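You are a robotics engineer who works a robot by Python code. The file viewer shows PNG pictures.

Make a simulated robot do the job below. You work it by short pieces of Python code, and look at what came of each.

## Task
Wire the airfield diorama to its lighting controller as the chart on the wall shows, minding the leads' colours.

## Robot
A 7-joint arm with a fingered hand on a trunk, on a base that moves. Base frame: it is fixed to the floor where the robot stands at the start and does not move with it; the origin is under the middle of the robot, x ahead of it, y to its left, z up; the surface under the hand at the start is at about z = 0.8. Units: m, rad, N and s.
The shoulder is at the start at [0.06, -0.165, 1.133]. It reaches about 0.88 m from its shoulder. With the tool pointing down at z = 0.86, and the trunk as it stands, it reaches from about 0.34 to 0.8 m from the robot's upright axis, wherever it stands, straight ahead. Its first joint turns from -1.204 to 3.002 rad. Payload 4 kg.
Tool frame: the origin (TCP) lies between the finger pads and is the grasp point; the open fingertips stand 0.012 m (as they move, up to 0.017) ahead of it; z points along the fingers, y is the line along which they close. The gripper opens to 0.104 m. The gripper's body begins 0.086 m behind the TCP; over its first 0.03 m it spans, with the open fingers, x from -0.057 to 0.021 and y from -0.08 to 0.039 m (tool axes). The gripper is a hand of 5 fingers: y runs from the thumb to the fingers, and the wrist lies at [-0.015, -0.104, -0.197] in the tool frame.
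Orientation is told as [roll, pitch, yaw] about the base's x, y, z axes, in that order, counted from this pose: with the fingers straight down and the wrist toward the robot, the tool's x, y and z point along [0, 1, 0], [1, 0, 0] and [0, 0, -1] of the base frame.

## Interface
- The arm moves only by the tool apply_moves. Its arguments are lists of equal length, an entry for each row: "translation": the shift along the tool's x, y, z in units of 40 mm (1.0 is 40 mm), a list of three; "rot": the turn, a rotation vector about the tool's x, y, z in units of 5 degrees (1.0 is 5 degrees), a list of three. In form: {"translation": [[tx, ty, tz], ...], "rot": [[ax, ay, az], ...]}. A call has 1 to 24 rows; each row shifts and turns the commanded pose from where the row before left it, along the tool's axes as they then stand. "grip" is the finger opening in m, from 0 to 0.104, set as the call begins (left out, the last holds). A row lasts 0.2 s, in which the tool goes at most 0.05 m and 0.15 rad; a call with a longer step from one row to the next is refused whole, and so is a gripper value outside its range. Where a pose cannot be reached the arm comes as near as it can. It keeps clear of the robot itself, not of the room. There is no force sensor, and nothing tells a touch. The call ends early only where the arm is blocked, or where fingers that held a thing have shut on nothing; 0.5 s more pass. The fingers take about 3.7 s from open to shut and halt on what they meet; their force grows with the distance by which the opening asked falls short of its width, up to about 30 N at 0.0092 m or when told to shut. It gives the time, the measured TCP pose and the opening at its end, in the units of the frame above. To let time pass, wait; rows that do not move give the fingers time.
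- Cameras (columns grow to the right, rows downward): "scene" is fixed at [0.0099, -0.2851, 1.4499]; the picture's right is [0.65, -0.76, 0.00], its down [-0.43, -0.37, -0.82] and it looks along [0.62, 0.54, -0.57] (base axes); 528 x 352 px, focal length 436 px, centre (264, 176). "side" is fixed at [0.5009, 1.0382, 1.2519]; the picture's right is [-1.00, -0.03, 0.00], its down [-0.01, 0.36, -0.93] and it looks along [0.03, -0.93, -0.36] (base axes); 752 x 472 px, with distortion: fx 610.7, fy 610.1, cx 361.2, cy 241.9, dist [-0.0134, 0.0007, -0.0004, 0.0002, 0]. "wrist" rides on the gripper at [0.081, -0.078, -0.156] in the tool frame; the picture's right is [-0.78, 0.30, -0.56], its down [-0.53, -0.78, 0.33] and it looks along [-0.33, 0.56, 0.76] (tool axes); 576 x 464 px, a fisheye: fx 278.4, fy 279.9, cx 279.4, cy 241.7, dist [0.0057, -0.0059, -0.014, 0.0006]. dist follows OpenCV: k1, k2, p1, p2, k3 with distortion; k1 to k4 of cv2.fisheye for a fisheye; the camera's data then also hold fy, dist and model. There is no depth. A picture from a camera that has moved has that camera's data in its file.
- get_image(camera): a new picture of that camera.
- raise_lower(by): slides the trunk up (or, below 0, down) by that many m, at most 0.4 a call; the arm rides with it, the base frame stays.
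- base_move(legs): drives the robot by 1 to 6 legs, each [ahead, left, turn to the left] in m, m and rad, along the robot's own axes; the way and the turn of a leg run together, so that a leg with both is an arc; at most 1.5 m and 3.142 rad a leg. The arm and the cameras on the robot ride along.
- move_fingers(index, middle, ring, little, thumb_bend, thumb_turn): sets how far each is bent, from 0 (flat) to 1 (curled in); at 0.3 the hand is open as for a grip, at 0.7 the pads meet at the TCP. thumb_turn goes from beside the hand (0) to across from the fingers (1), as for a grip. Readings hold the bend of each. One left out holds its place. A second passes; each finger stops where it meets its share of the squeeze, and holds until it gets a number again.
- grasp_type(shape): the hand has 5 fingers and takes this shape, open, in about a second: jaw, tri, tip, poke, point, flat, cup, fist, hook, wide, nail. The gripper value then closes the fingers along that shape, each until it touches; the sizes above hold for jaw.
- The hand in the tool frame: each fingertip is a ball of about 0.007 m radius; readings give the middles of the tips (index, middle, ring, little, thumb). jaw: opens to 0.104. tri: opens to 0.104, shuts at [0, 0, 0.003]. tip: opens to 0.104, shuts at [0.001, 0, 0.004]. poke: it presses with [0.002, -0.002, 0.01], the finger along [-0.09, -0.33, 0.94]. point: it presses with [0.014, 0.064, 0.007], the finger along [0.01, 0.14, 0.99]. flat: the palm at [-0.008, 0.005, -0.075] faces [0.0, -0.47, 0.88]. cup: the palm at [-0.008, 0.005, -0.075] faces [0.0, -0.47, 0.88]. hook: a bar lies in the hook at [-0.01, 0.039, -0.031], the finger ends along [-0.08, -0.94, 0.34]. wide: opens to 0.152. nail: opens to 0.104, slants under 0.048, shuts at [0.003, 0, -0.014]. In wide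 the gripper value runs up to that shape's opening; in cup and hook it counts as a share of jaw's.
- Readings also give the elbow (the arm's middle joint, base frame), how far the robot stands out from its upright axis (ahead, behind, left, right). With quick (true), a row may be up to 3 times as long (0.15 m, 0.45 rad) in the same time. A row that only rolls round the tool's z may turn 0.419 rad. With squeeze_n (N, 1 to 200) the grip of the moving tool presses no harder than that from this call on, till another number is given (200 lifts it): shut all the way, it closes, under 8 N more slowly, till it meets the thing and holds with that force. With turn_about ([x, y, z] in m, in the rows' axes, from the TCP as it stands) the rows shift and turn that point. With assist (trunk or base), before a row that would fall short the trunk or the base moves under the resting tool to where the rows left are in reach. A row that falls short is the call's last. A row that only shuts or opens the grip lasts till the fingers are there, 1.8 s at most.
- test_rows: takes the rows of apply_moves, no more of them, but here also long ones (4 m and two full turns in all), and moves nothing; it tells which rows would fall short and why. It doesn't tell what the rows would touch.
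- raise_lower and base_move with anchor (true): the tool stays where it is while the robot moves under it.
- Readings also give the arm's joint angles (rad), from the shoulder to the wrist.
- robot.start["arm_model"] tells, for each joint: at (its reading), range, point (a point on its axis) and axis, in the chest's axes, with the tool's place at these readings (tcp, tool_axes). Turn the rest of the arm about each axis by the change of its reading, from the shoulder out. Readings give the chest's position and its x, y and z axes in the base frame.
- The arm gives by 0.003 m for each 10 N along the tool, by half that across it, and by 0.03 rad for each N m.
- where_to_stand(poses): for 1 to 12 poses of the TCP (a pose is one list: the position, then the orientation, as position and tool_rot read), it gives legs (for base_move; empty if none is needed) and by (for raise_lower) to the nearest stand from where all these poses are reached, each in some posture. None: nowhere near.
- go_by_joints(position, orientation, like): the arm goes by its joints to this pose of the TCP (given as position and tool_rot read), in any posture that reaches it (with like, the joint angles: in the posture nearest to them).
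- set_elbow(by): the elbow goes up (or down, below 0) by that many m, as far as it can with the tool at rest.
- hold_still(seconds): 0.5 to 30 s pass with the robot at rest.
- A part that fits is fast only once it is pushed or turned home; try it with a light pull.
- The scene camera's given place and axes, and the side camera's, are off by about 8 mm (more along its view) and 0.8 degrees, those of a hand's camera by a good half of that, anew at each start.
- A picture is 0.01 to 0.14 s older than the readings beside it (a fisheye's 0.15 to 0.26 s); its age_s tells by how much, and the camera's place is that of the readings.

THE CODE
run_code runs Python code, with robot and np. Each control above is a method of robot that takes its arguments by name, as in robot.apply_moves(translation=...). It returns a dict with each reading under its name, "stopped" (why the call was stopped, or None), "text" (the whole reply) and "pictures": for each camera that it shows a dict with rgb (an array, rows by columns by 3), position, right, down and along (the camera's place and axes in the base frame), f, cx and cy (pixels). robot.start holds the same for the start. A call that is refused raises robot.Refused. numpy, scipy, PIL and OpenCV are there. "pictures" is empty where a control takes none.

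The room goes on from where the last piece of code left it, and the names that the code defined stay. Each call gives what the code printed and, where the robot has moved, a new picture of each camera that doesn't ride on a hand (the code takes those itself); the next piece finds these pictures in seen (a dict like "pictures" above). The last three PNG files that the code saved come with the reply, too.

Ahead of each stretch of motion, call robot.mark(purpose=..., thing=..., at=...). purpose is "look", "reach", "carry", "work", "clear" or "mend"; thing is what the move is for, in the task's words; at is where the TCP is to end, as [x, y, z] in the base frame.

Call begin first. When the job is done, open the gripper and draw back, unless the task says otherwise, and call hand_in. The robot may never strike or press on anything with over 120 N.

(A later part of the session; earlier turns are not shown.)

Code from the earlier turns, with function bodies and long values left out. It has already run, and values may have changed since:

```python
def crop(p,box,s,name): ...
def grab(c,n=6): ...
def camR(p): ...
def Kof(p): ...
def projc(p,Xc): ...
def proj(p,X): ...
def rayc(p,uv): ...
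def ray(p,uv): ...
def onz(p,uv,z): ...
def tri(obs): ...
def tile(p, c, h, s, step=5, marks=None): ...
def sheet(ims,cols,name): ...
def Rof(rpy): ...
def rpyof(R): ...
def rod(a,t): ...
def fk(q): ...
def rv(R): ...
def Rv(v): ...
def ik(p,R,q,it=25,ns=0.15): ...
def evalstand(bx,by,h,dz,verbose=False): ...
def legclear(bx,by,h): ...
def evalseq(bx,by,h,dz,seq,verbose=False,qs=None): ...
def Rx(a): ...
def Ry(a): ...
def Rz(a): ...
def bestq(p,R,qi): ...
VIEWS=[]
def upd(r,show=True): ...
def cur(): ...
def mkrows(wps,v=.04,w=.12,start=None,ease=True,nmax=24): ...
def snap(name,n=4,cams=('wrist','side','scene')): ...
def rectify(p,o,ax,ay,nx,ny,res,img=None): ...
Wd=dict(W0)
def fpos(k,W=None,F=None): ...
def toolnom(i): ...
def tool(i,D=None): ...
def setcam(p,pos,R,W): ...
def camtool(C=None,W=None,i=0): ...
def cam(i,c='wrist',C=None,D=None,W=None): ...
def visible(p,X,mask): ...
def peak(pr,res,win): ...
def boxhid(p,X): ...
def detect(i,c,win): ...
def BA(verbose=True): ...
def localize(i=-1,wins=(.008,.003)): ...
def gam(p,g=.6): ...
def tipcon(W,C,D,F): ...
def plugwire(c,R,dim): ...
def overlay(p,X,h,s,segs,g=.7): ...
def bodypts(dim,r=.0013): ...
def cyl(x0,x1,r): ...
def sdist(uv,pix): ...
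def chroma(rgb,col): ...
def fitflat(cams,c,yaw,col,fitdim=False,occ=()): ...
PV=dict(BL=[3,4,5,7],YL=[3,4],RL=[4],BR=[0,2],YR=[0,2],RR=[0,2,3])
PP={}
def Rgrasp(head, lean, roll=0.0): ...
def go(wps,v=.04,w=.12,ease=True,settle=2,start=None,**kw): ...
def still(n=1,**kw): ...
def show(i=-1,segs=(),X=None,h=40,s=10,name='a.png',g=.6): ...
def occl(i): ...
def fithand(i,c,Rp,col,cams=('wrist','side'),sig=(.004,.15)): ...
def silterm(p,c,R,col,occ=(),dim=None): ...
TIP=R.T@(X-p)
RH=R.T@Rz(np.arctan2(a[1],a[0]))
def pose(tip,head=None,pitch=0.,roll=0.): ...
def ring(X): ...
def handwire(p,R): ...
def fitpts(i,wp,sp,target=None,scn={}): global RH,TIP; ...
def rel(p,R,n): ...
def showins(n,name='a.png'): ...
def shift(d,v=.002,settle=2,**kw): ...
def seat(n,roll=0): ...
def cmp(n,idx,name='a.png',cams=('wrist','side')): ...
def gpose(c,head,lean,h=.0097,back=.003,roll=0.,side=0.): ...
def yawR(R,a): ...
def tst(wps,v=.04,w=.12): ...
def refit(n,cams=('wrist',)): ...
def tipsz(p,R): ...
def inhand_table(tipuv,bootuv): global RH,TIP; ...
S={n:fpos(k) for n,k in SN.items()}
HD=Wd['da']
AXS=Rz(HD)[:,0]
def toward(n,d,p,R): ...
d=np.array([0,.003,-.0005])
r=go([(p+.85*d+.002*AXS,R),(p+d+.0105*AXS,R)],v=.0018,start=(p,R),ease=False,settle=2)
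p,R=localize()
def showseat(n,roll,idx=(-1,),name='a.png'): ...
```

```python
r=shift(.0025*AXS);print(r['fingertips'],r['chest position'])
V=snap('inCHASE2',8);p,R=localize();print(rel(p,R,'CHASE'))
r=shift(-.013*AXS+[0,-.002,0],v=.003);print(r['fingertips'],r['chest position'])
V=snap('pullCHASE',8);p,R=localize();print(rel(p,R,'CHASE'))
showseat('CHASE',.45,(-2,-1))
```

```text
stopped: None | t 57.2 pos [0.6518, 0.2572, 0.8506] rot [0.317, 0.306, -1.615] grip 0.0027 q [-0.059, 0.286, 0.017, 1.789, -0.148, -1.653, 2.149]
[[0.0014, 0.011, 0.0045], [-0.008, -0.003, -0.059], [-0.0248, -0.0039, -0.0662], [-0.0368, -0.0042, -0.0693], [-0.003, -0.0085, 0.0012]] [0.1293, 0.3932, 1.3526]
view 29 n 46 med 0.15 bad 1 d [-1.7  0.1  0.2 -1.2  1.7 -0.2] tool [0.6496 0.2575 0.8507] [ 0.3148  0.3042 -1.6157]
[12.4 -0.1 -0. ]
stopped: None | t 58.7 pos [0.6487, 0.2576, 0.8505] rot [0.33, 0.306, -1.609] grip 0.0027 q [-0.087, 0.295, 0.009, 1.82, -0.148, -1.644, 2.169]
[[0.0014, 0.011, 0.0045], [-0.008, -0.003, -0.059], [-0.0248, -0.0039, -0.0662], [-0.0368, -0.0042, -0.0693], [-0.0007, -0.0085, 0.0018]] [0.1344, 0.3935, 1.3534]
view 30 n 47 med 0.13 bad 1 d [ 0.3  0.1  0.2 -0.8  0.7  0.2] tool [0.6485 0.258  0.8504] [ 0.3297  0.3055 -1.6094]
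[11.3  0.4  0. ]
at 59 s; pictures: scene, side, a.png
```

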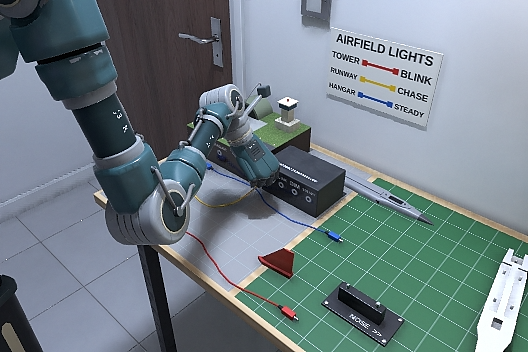

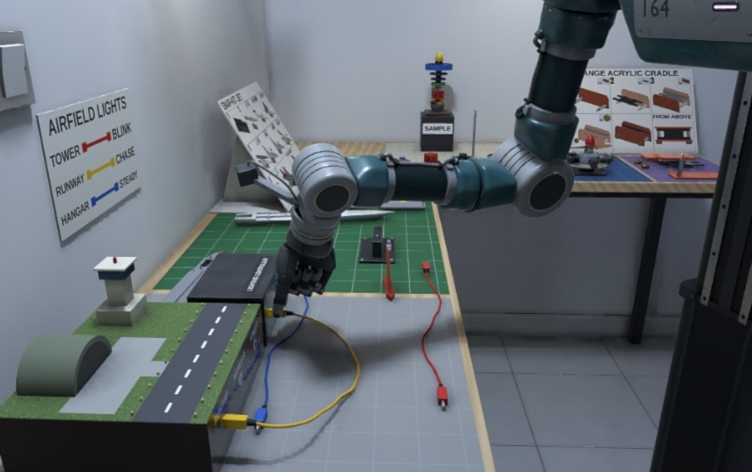

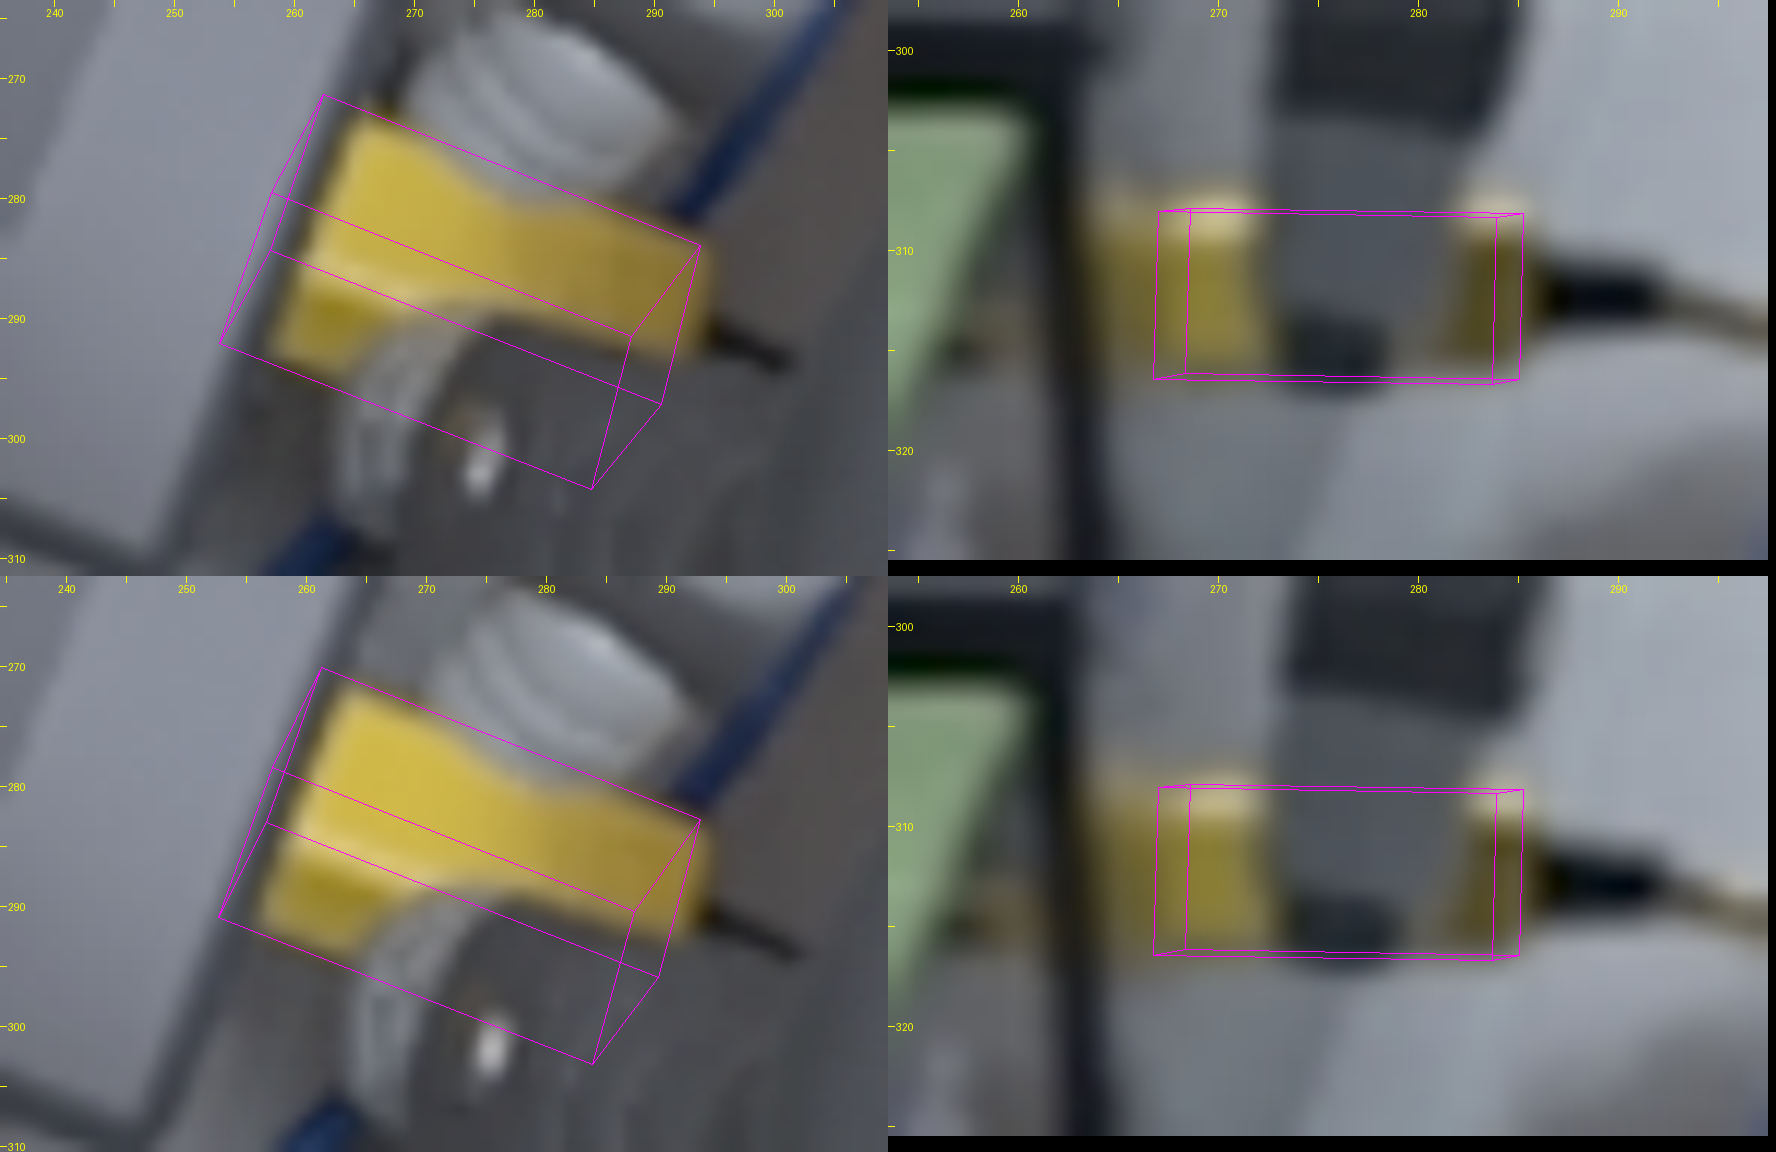

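```python
robot.mark(purpose='clear',thing='yellow lead, right plug',at=(p+[-.015,0,.035]).tolist())
r=still(grip=.026)
V=snap('relCHASE',6);p,R=localize();showseat('CHASE',.45)
for n in('BR','BL','RR','RL'):
    x,e=fitflat([cam(0,'side'),cam(0,'scene')]+[cam(i) for i in PV[n]+dict(BR=[21,24],BL=[12],RR=[21],RL=[])[n]],*PP[n],n[0]);PP[n]=(np.r_[x[:2],Wd['zt']+.006],x[2]);print(n,x,e)
HP=np.array([(x,y,z,.002) for x in(-.058,-.02,.022) for y,z in[(.04,-.075),(.02,-.076),(-.01,-.094),(-.043,-.101),(-.063,-.117)]]+[(x,-.072,-.121,.002) for x in(-.04,-.015,.01)]+[(-.015,-.104,-.197,.065),(.08,-.082,-.158,.025),(0,-.04,-.052,.012),(0,-.028,-.085,.018),(0,-.032,-.016,.009),(.005,.037,-.033,.009),(.002,.03,-.009,.008)]+[(x,y,z,.009) for x,z in[(-.009,-.03),(-.027,-.036),(-.043,-.045)] for y in(-.003,.027)]+[(-.037,-.008,-.062,.007)])
BOX=dict(dio=([.664,.30,.7],[.88,.56,.88]),ctl=([.660,.115,.7],[.775,.285,.88]),fin=([.475,.04,.7],[.495,.08,.867]),fin2=([.475,.08,.7],[.495,.105,.845]),fin3=([.475,.105,.7],[.495,.13,.822]),nose=([.485,-.14,.7],[.525,-.04,.85]))
def clear(W,start=None):
    p,R=start or cur();T,A=mkrows(W,.008,.04,start=(p,R));m={k:9 for k in BOX}
    for t,a in zip(T,A):
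        p=p+R@np.array(t)*.04;R=R@Rv(np.array(a)*np.radians(5));Q=p+HP[:,:3]@R.T
        for k,(lo,hi) in BOX.items(): m[k]=min(m[k],(np.linalg.norm(Q-np.clip(Q,lo,hi),axis=1)-HP[:,3]).min().round(3))
    print({k:float(v) for k,v in m.items()})
c,hd=PP['BR'];LB=np.radians(15)
g=gpose(c,hd,LB,.028,roll=.08)
W=[(p+[-.012,0,.035],R),([.605,.16,.89],Rgrasp(-.7,LB,.35)),(g[0]+[-.008,.005,.03],Rgrasp(hd+.15,LB,.2)),g]
tst(W+[gpose(c,hd,LB,.009)],v=.035,w=.12);clear(W+[gpose(c,hd,LB,.009)])
```

```text
stopped: None | t 60.3 pos [0.646, 0.2578, 0.8512] rot [0.328, 0.309, -1.607] grip 0.0281 q [-0.089, 0.295, 0.007, 1.82, -0.145, -1.646, 2.168]
view 31 n 45 med 0.11 bad 1 d [-0.4  0.1 -0.8 -2.1  0.2  0.1] tool [0.6456 0.2589 0.8499] [ 0.3267  0.3067 -1.6075]
BR [ 0.6335  0.0471 -1.596 ] 0.097
BL [0.6416 0.4522 1.5608] 0.098
RR [ 0.4154 -0.002  -1.5714] 0.099
RL [0.4238 0.4029 1.5425] 0.1
17 every row is in reach
{'dio': 0.019, 'ctl': 0.009, 'fin': 0.075, 'fin2': 0.081, 'fin3': 0.094, 'nose': 0.107}
at 60 s; pictures: scene, side, a.png
```

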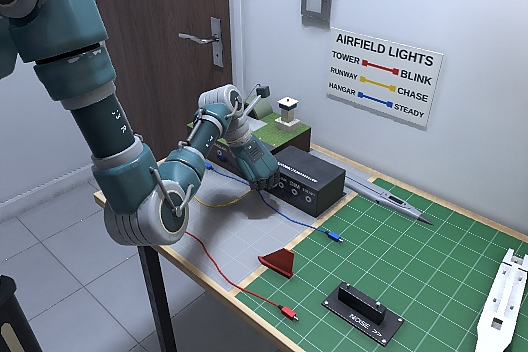

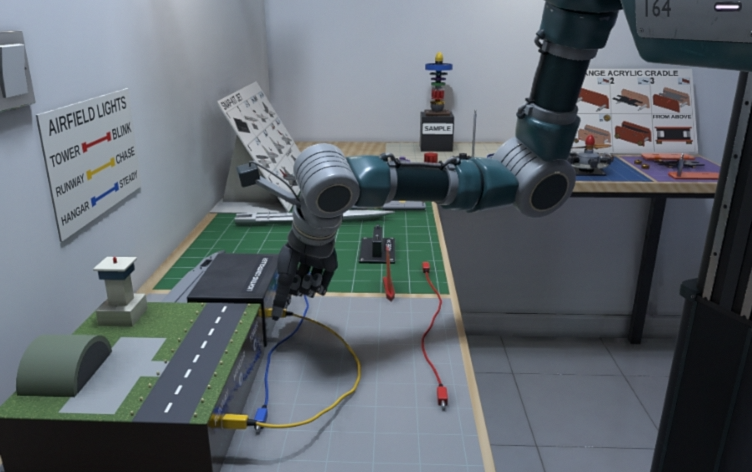

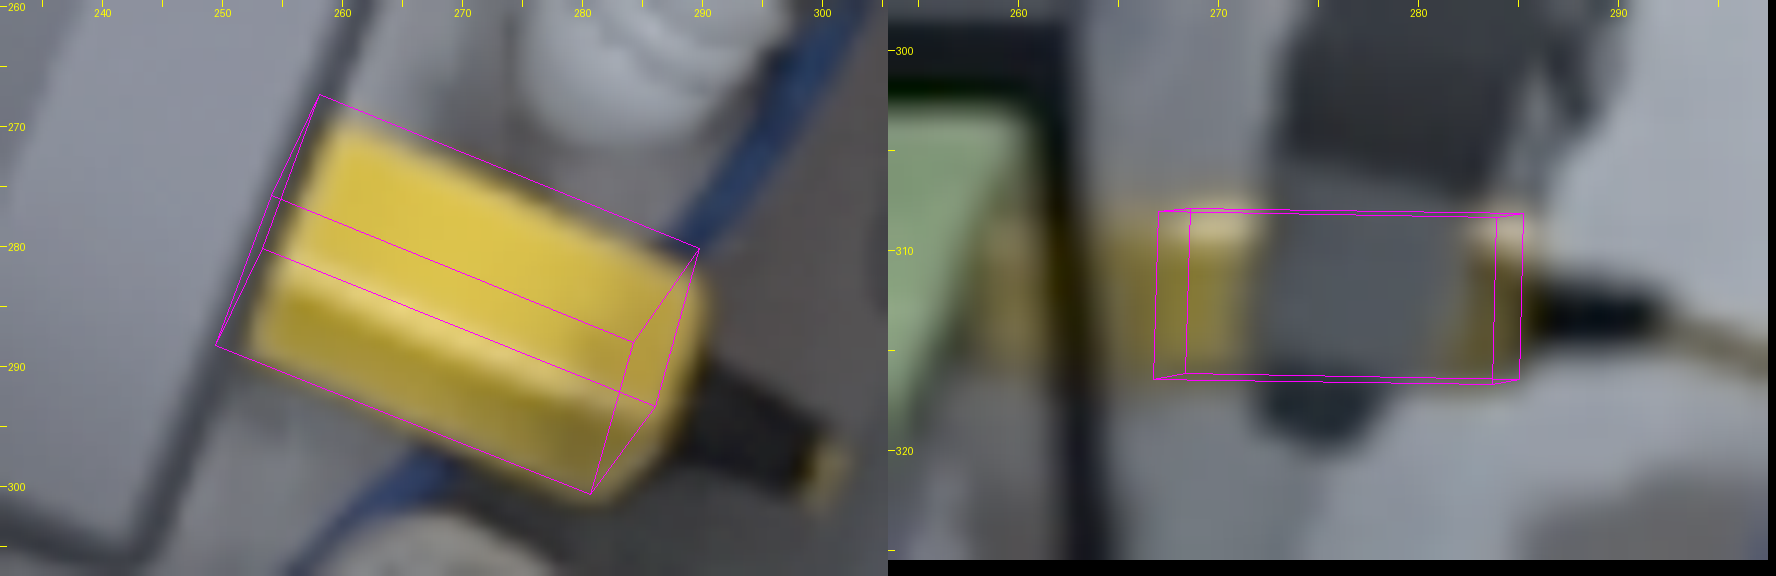

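```python
W[0]=(p+[-.012,-.007,.035],R)
robot.mark(purpose='reach',thing='blue lead, right plug',at=gpose(c,hd,LB)[0].tolist())
r=go(W,v=.035,w=.12,start=(p,R),settle=3)
V=snap('overBR',6);p,R=localize()
c,hd=refit('BR');print(tipsz(p,R))
crop(V['wrist'],(0,0,576,464),2,'b.png')
```

```text
stopped: None | t 64.3 pos [0.6352, 0.0509, 0.8337] rot [0.265, 0.079, 3.12] grip 0.028 q [0.447, 0.237, 0.792, 1.044, -0.602, -1.958, 2.777]
view 32 n 30 med 0.1 bad 0 d [-0.1  0.  -0.4  1.2 -2.1 -0.5] tool [0.634  0.05   0.8324] [0.2638 0.0802 3.12  ]
BR [ 0.6329  0.0472 -1.6081] 0.088 moved [-0.0006  0.0001]
[[0.6137 0.049  0.028 ]
 [0.6546 0.048  0.0321]]
at 64 s; pictures: scene, side, a.png, b.png
```

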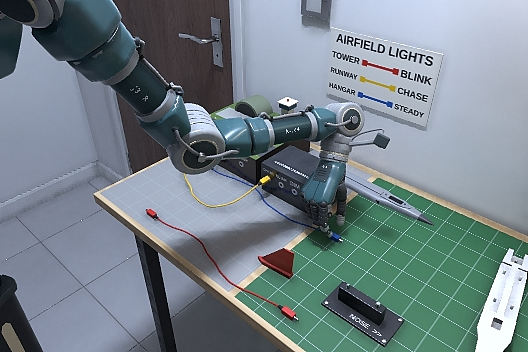

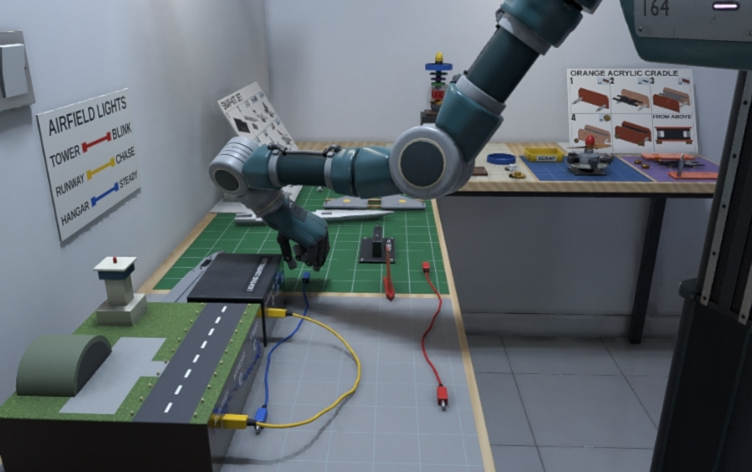

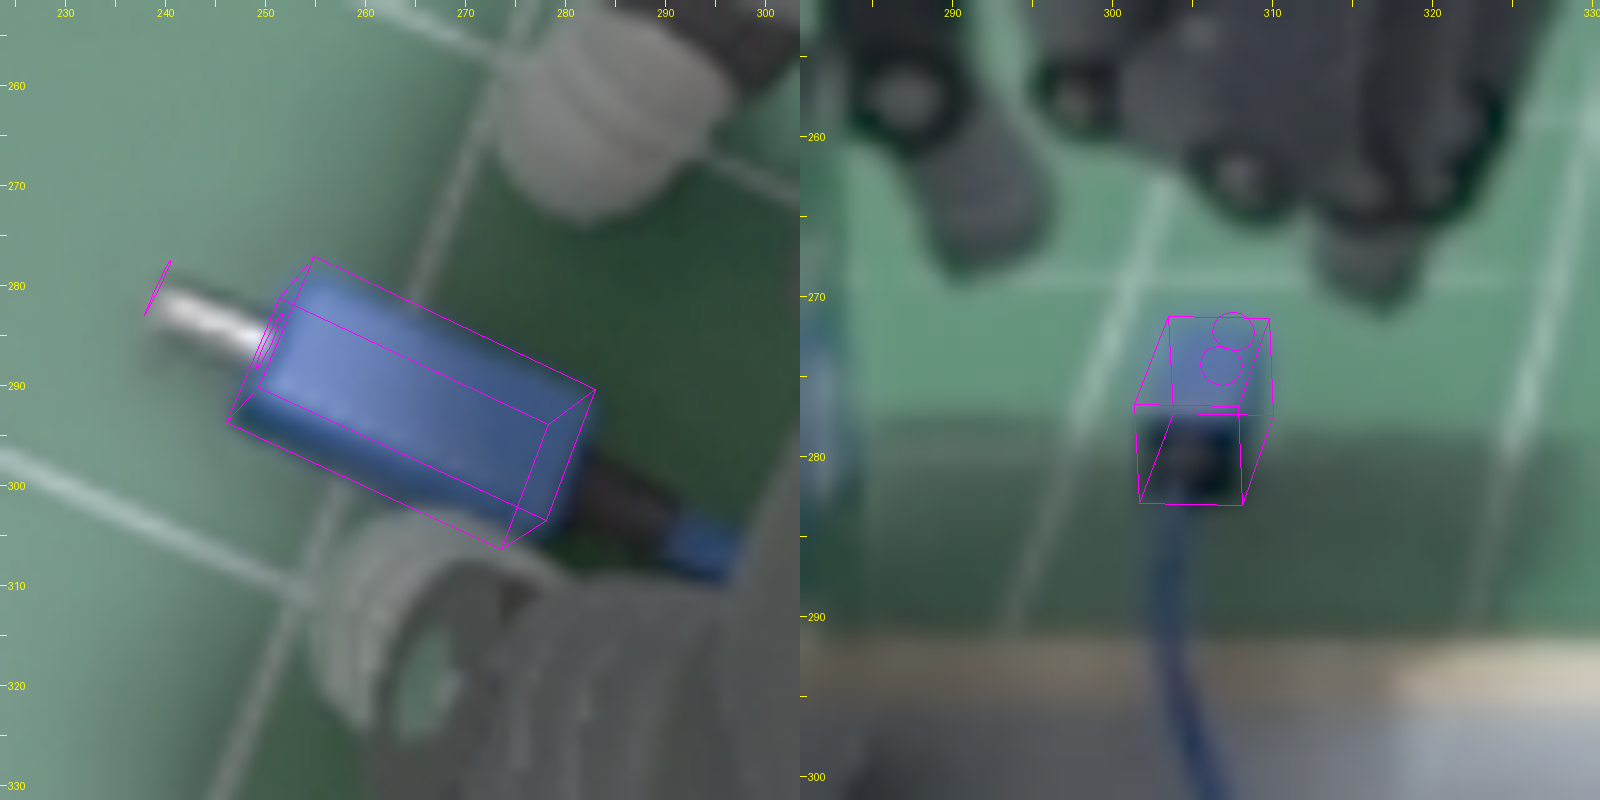

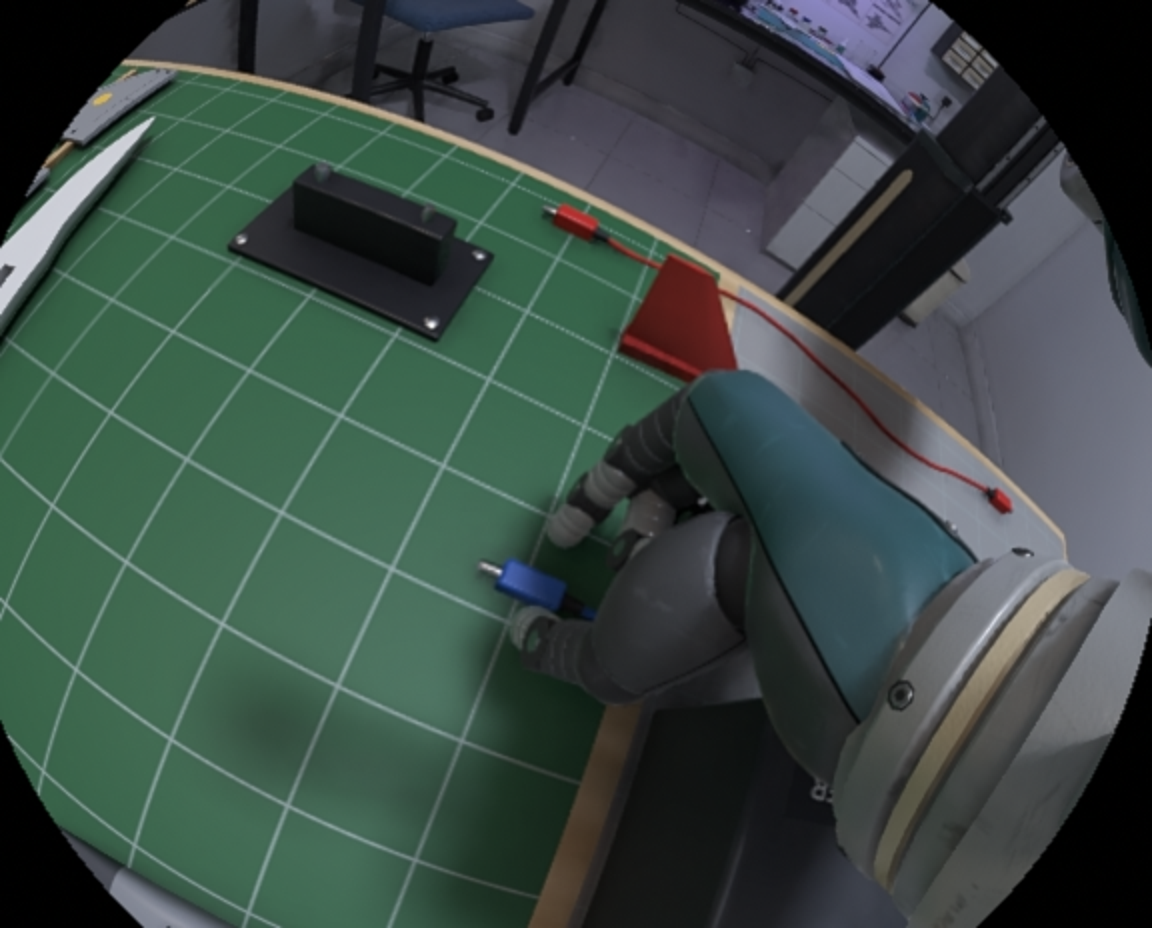

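```python
def pick(n,lean,hd=None,**kw):
    global p,R,r,V
    c,h=PP[n];g=gpose(c,h if hd is None else hd,lean,h=.0085,**kw)
    assert tst([g],v=.007,w=.04)
    r=go([g],v=.007,w=.04,start=(p,R),settle=1)
    V=snap('at'+n,4);p,R=localize();t=tipsz(p,R);print(t)
    e=Rz(h).T@np.r_[t.mean(0)[:2]-c[:2],0];print('off',e)
    if t[:,2].mean()<.0112 and abs(e[0]+.003)<.0025 and abs(e[1])<.003:
        r=still(grip=0.);print(r['fingertips'])
        V=snap('grip'+n,6);p,R=localize();print(tipsz(p,R))
    tile(gam(cam(-1),.6),(270,287),(37,26),14).save('a.png')
pick('BR',LB,-1.6)
```

```text
5 every row is in reach
stopped: None | t 65.5 pos [0.633, 0.0518, 0.8127] rot [0.263, 0.001, 3.112] grip 0.0281 q [0.546, 0.25, 0.902, 0.84, -0.761, -1.883, 2.782]
view 33 n 28 med 0.11 bad 0 d [ 0.5 -1.8  1.1 -0.9 -9.   1.4] tool [0.6328 0.0501 0.8134] [0.2632 0.0101 3.1131]
[[0.6125 0.0488 0.0095]
 [0.6541 0.0486 0.01  ]]
off [-0.0015  0.0003  0.    ]
stopped: None | t 67.2 pos [0.6333, 0.0515, 0.8127] rot [0.263, 0.002, 3.111] grip 0.0018 q [0.546, 0.248, 0.902, 0.841, -0.759, -1.881, 2.782]
[[0.0017, 0.0073, 0.0045], [-0.0091, -0.0026, -0.0526], [-0.0249, -0.0067, -0.0607], [-0.0355, -0.0066, -0.0675], [0.0005, -0.0113, 0.0029]]
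view 34 n 28 med 0.11 bad 0 d [ 0.8 -1.1  0.  -0.5 -1.1  1.7] tool [0.6335 0.0504 0.8123] [0.2632 0.0027 3.1123]
[[0.6261 0.0478 0.0086]
 [0.6448 0.0488 0.0099]]
at 67 s; pictures: scene, side, a.png
```

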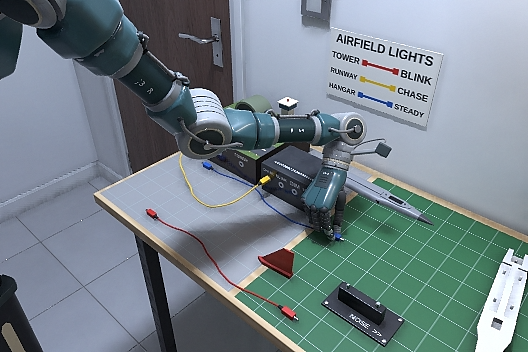

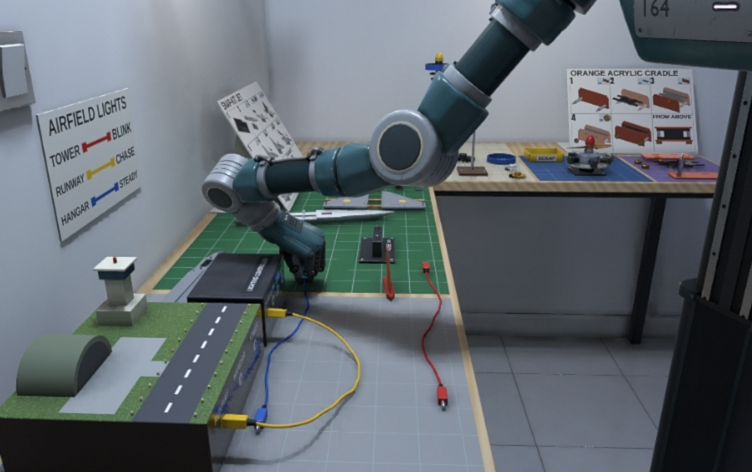

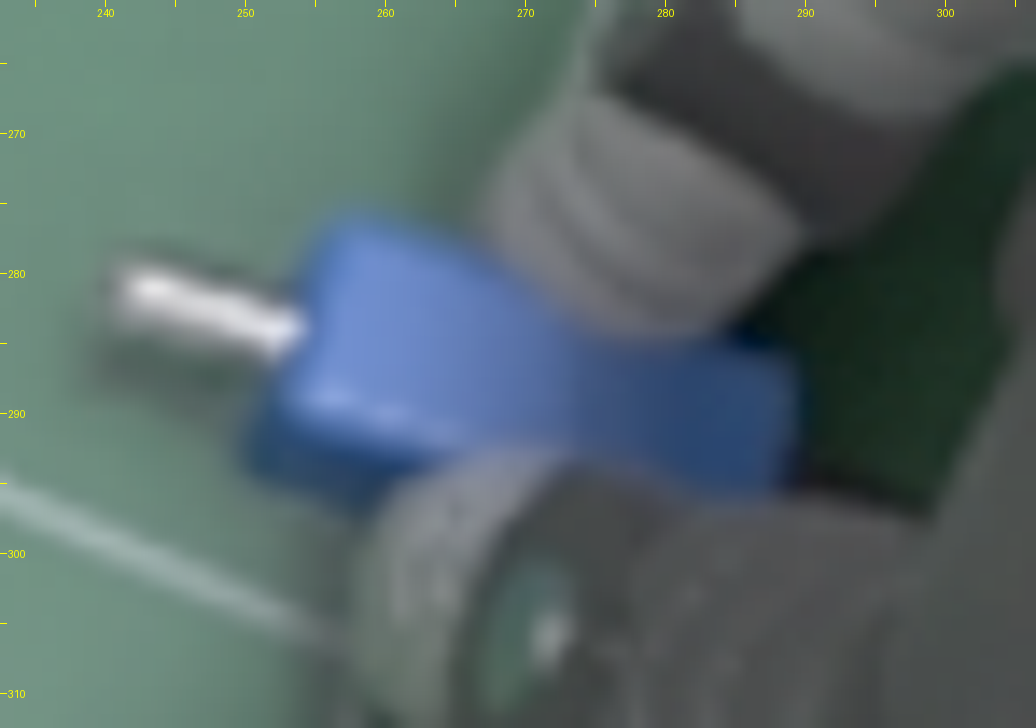

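```python
X,h0=inhand_table((240.3,280.9),(298.5,297.5))
RH=RH@Rz(-.08);TIP=TIP+[.001,.001,0]
W=[pose(X+[-.008,-.006,.022],h0+.08,0,.1),pose([.585,.015,.85],-.85,0,.25),pose([.585,.085,.85],-.25,0,.25),pose([.618,.134,.847],-.04,0,.22),pose(S['STEADY']-.007*AXS,None,0,.2)]
clear(W)
if tst(W,v=.025,w=.12):
    robot.mark(purpose='carry',thing='blue lead, right plug to STEADY',at=W[-1][0].tolist())
    r=go(W,v=.025,w=.12,start=(p,R),settle=3);print(r['fingertips'])
    V=snap('preSTEADY',8);p,R=localize();print(rel(p,R,'STEADY'))
    showins('STEADY');crop(V['wrist'],(0,0,576,464),2,'b.png')
```

```text
len 0.04473497631098532 head -1.4454921850422335 [ 0.0225 -0.0051  0.0129] [ 0.9539 -0.154   0.2575]
{'dio': 0.132, 'ctl': 0.016, 'fin': 0.005, 'fin2': 0.028, 'fin3': 0.054, 'nose': 0.046}
16 every row is in reach
stopped: None | t 71.2 pos [0.6276, 0.135, 0.8495] rot [0.251, 0.208, -1.67] grip 0.0018 q [-0.157, 0.23, 0.351, 1.808, -0.209, -1.607, 1.845]
[[0.0004, 0.007, 0.0047], [-0.009, -0.0013, -0.0591], [-0.0252, -0.0048, -0.0656], [-0.0364, -0.0052, -0.0714], [-0.0006, -0.0133, 0.0025]]
view 35 n 41 med 0.1 bad 1 d [ 0.5  1.3  0.7  0.4  0.9 -0.6] tool [0.6276 0.1368 0.8499] [ 0.2496  0.209  -1.6711]
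[-6.8  0.7 -0.3]
at 71 s; pictures: scene, side, a.png, b.png
```

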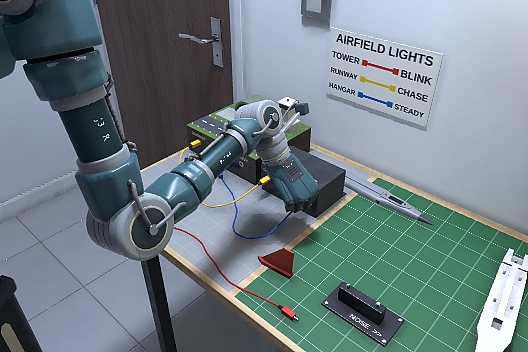

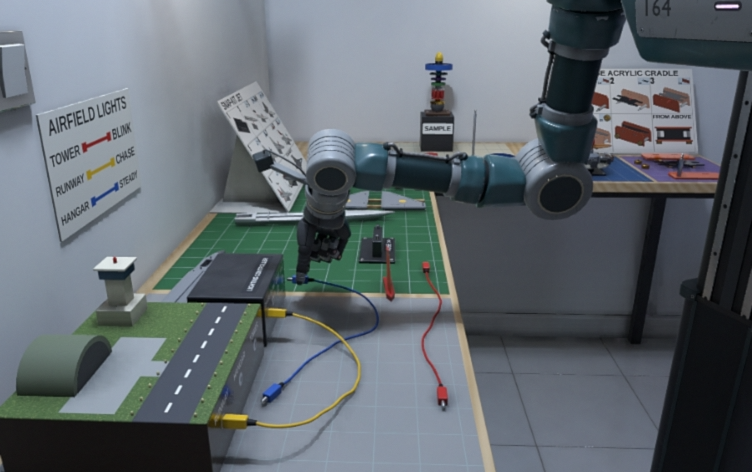

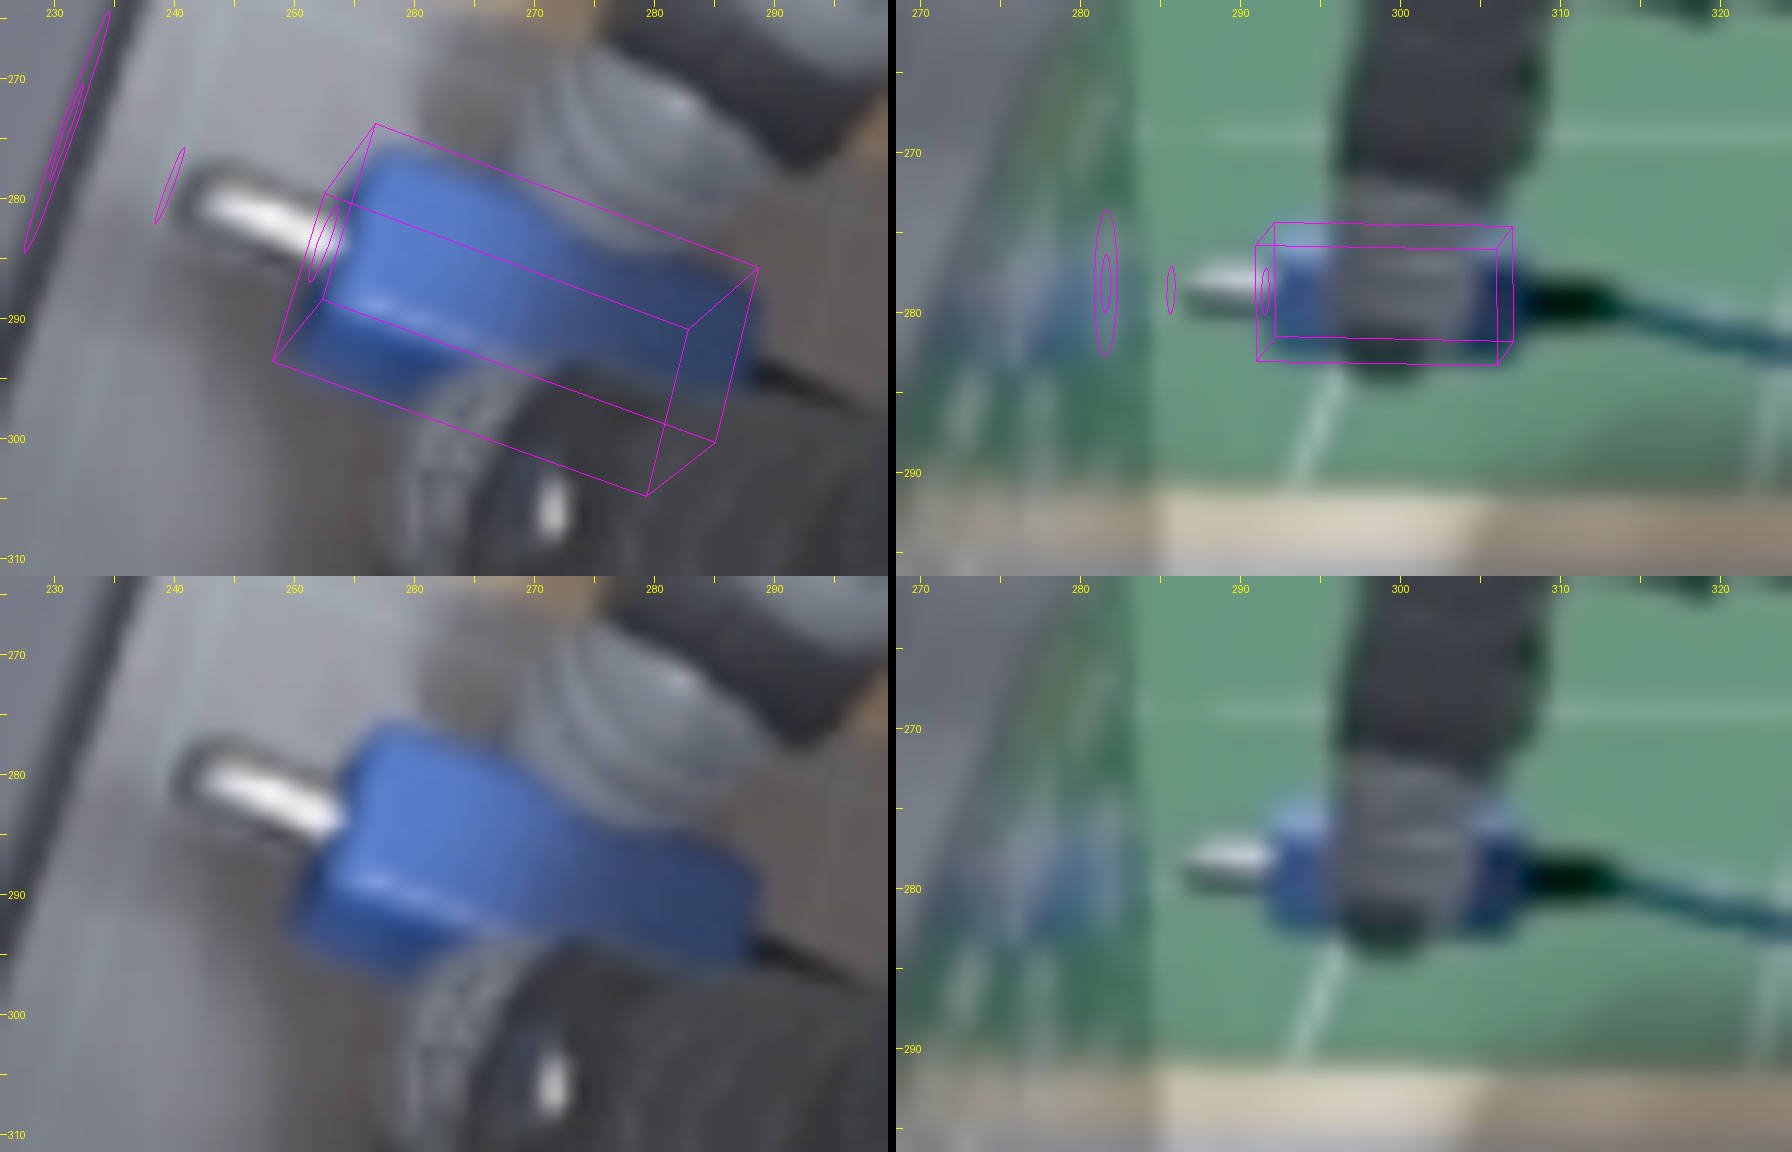

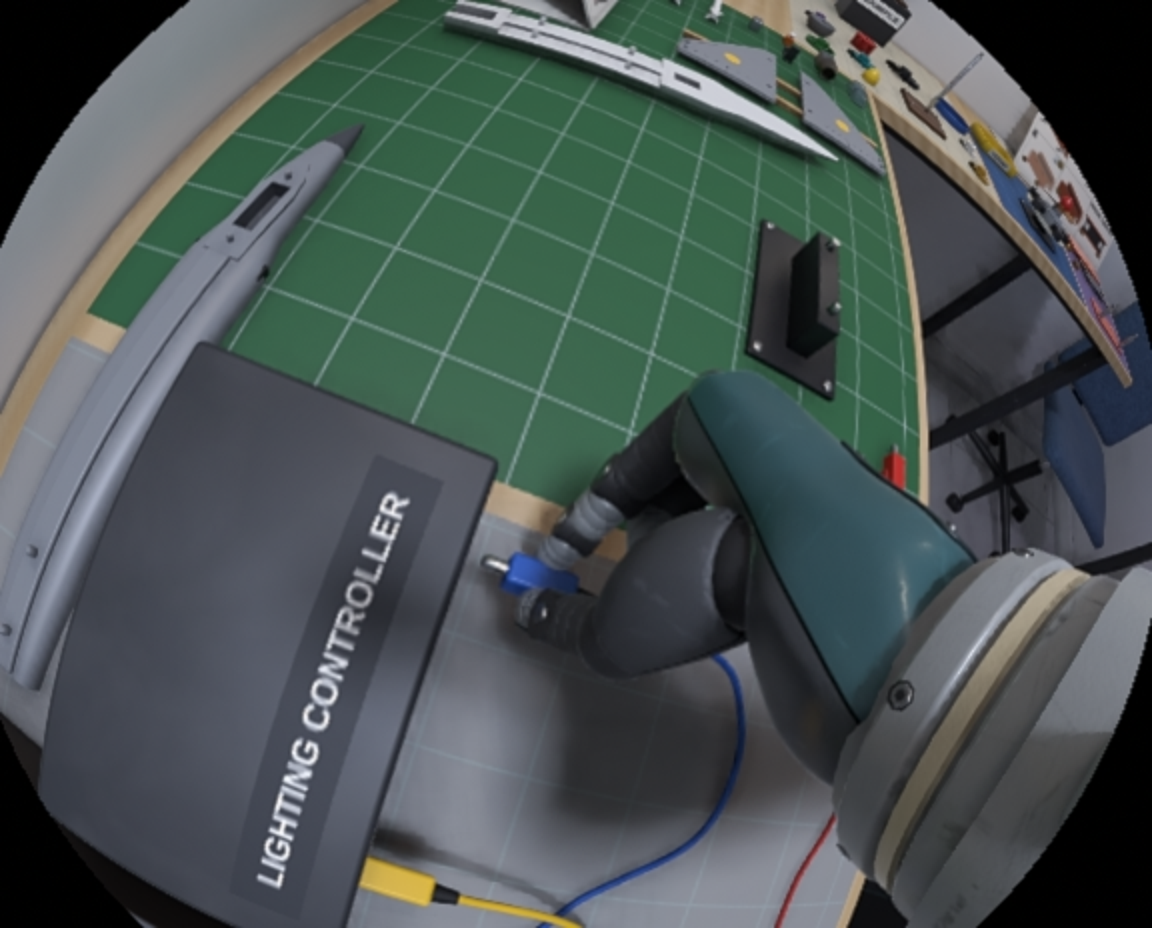

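```python
tip,e=fitpts(-1,dict(tip=(240.0,279.7),fr=(256.8,275.2),rr=(289,286.7),flb=(249.2,293.3)),dict(tip=(286.3,278.6),boot=(313.3,279.5)),'STEADY')
robot.mark(purpose='work',thing='blue lead, right plug into STEADY',at=toward('STEADY',.0097,p,R)[0].tolist())
r=go([pose(S['STEADY']-.002*AXS,HD-.03,0,e[0])],v=.002,w=.03,start=(p,R),ease=False,settle=2);print(r['fingertips'])
V=snap('mouthSTEADY',8);p,R=localize();print(rel(p,R,'STEADY'))
showins('STEADY')
sheet([tile(VIEWS[i]['scene'],(276,262),25,10) for i in(0,-1)],2,'b.png')
```

```text
res [ 0.2 -0.   0.4  0.3 -0.7 -0.   0.5 -0.1 -0.3  0.1 -0.6 -0.2] 
tip [0.6534 0.1399 0.8442] rpy [ 0.2638 -0.0146 -0.0083] TIP [ 0.023  -0.0044  0.0128] axis [ 0.9636 -0.0929  0.2505]
tip - socket (along,left,up) mm [-7.3  1.  -0.3]
stopped: None | t 72.3 pos [0.633, 0.1367, 0.8503] rot [0.233, 0.205, -1.715] grip 0.0018 q [-0.12, 0.227, 0.349, 1.782, -0.225, -1.646, 1.859]
[[0.0004, 0.007, 0.0047], [-0.009, -0.0013, -0.0591], [-0.0252, -0.0048, -0.0656], [-0.0364, -0.0052, -0.0714], [-0.0006, -0.0133, 0.0025]]
view 36 n 42 med 0.09 bad 3 d [-0.4  0.1  0.4  0.7  0.9 -0.4] tool [0.6321 0.1371 0.8503] [ 0.2317  0.2067 -1.7154]
[-2.8  0.4 -0.4]
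at 72 s; pictures: scene, side, a.png, b.png
```

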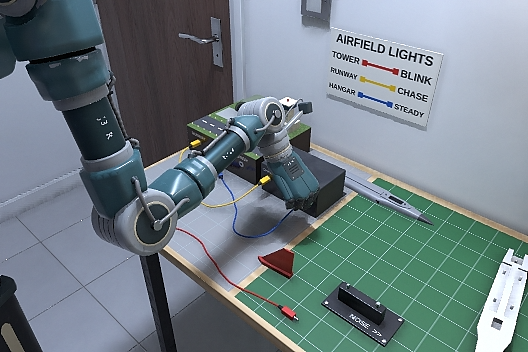

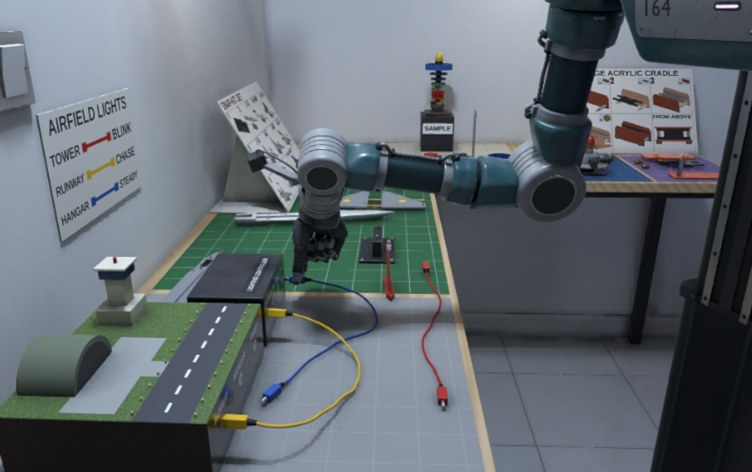

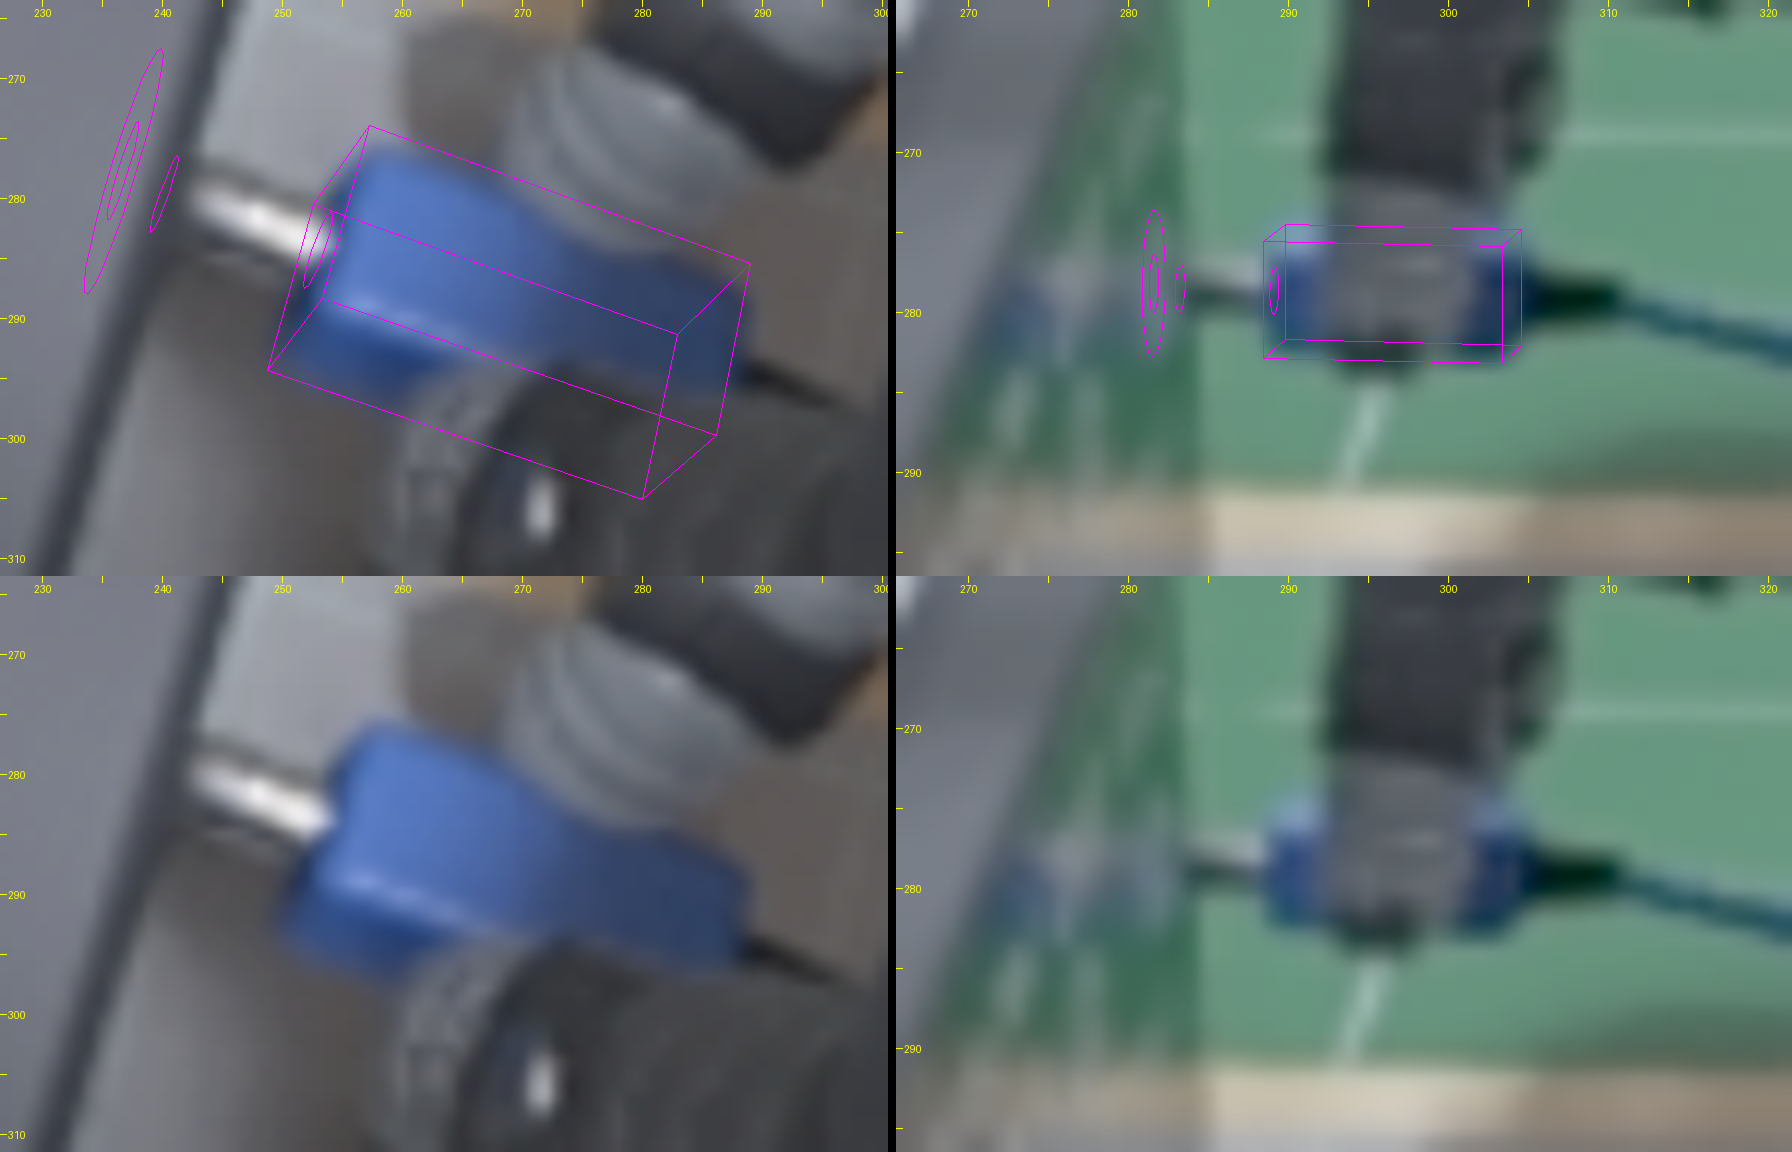

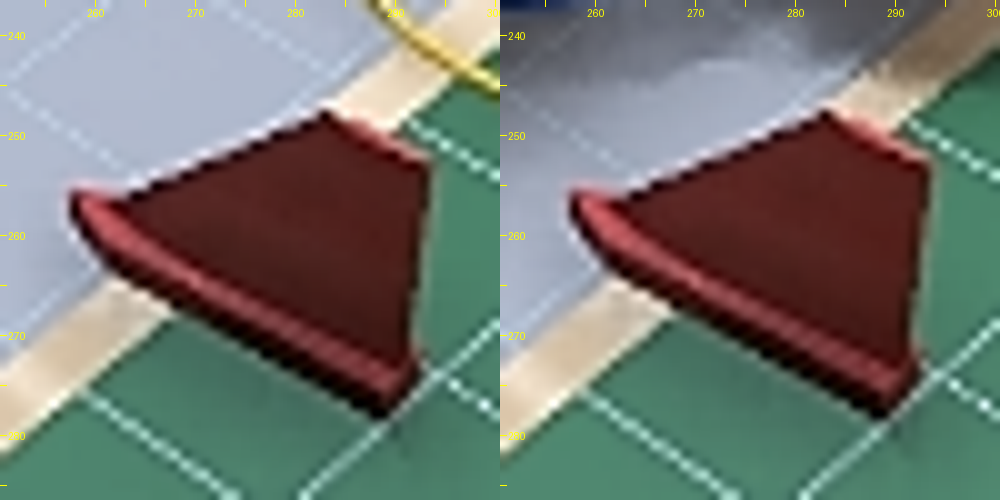

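```python
a=toward('STEADY',0,p,R)[0]+[0,.0002,0]
r=go([(a-.001*AXS,R),(a+.002*AXS,R),(a+.009*AXS+[0,.0012,-.0003],R)],v=.0018,start=(p,R),ease=False,settle=1);print(r['fingertips'],r['chest position'])
V=snap('halfSTEADY',8);p,R=localize();print(rel(p,R,'STEADY'))
showseat('STEADY',.26)
```

```text
stopped: None | t 74.1 pos [0.6401, 0.135, 0.8501] rot [0.23, 0.2, -1.717] grip 0.001 q [-0.093, 0.236, 0.346, 1.747, -0.232, -1.644, 1.857]
[[0.0009, 0.0078, 0.005], [-0.0093, -0.0017, -0.0578], [-0.0252, -0.0048, -0.0656], [-0.0364, -0.0052, -0.0714], [-0.0007, -0.0119, 0.0035]] [0.1323, 0.3942, 1.3526]
view 37 n 40 med 0.08 bad 2 d [-0.9  1.   1.   4.8  1.   0.4] tool [0.6394 0.1361 0.8506] [ 0.2289  0.2058 -1.7168]
[ 4.5 -0.5 -0.2]
at 74 s; pictures: scene, side, a.png
```

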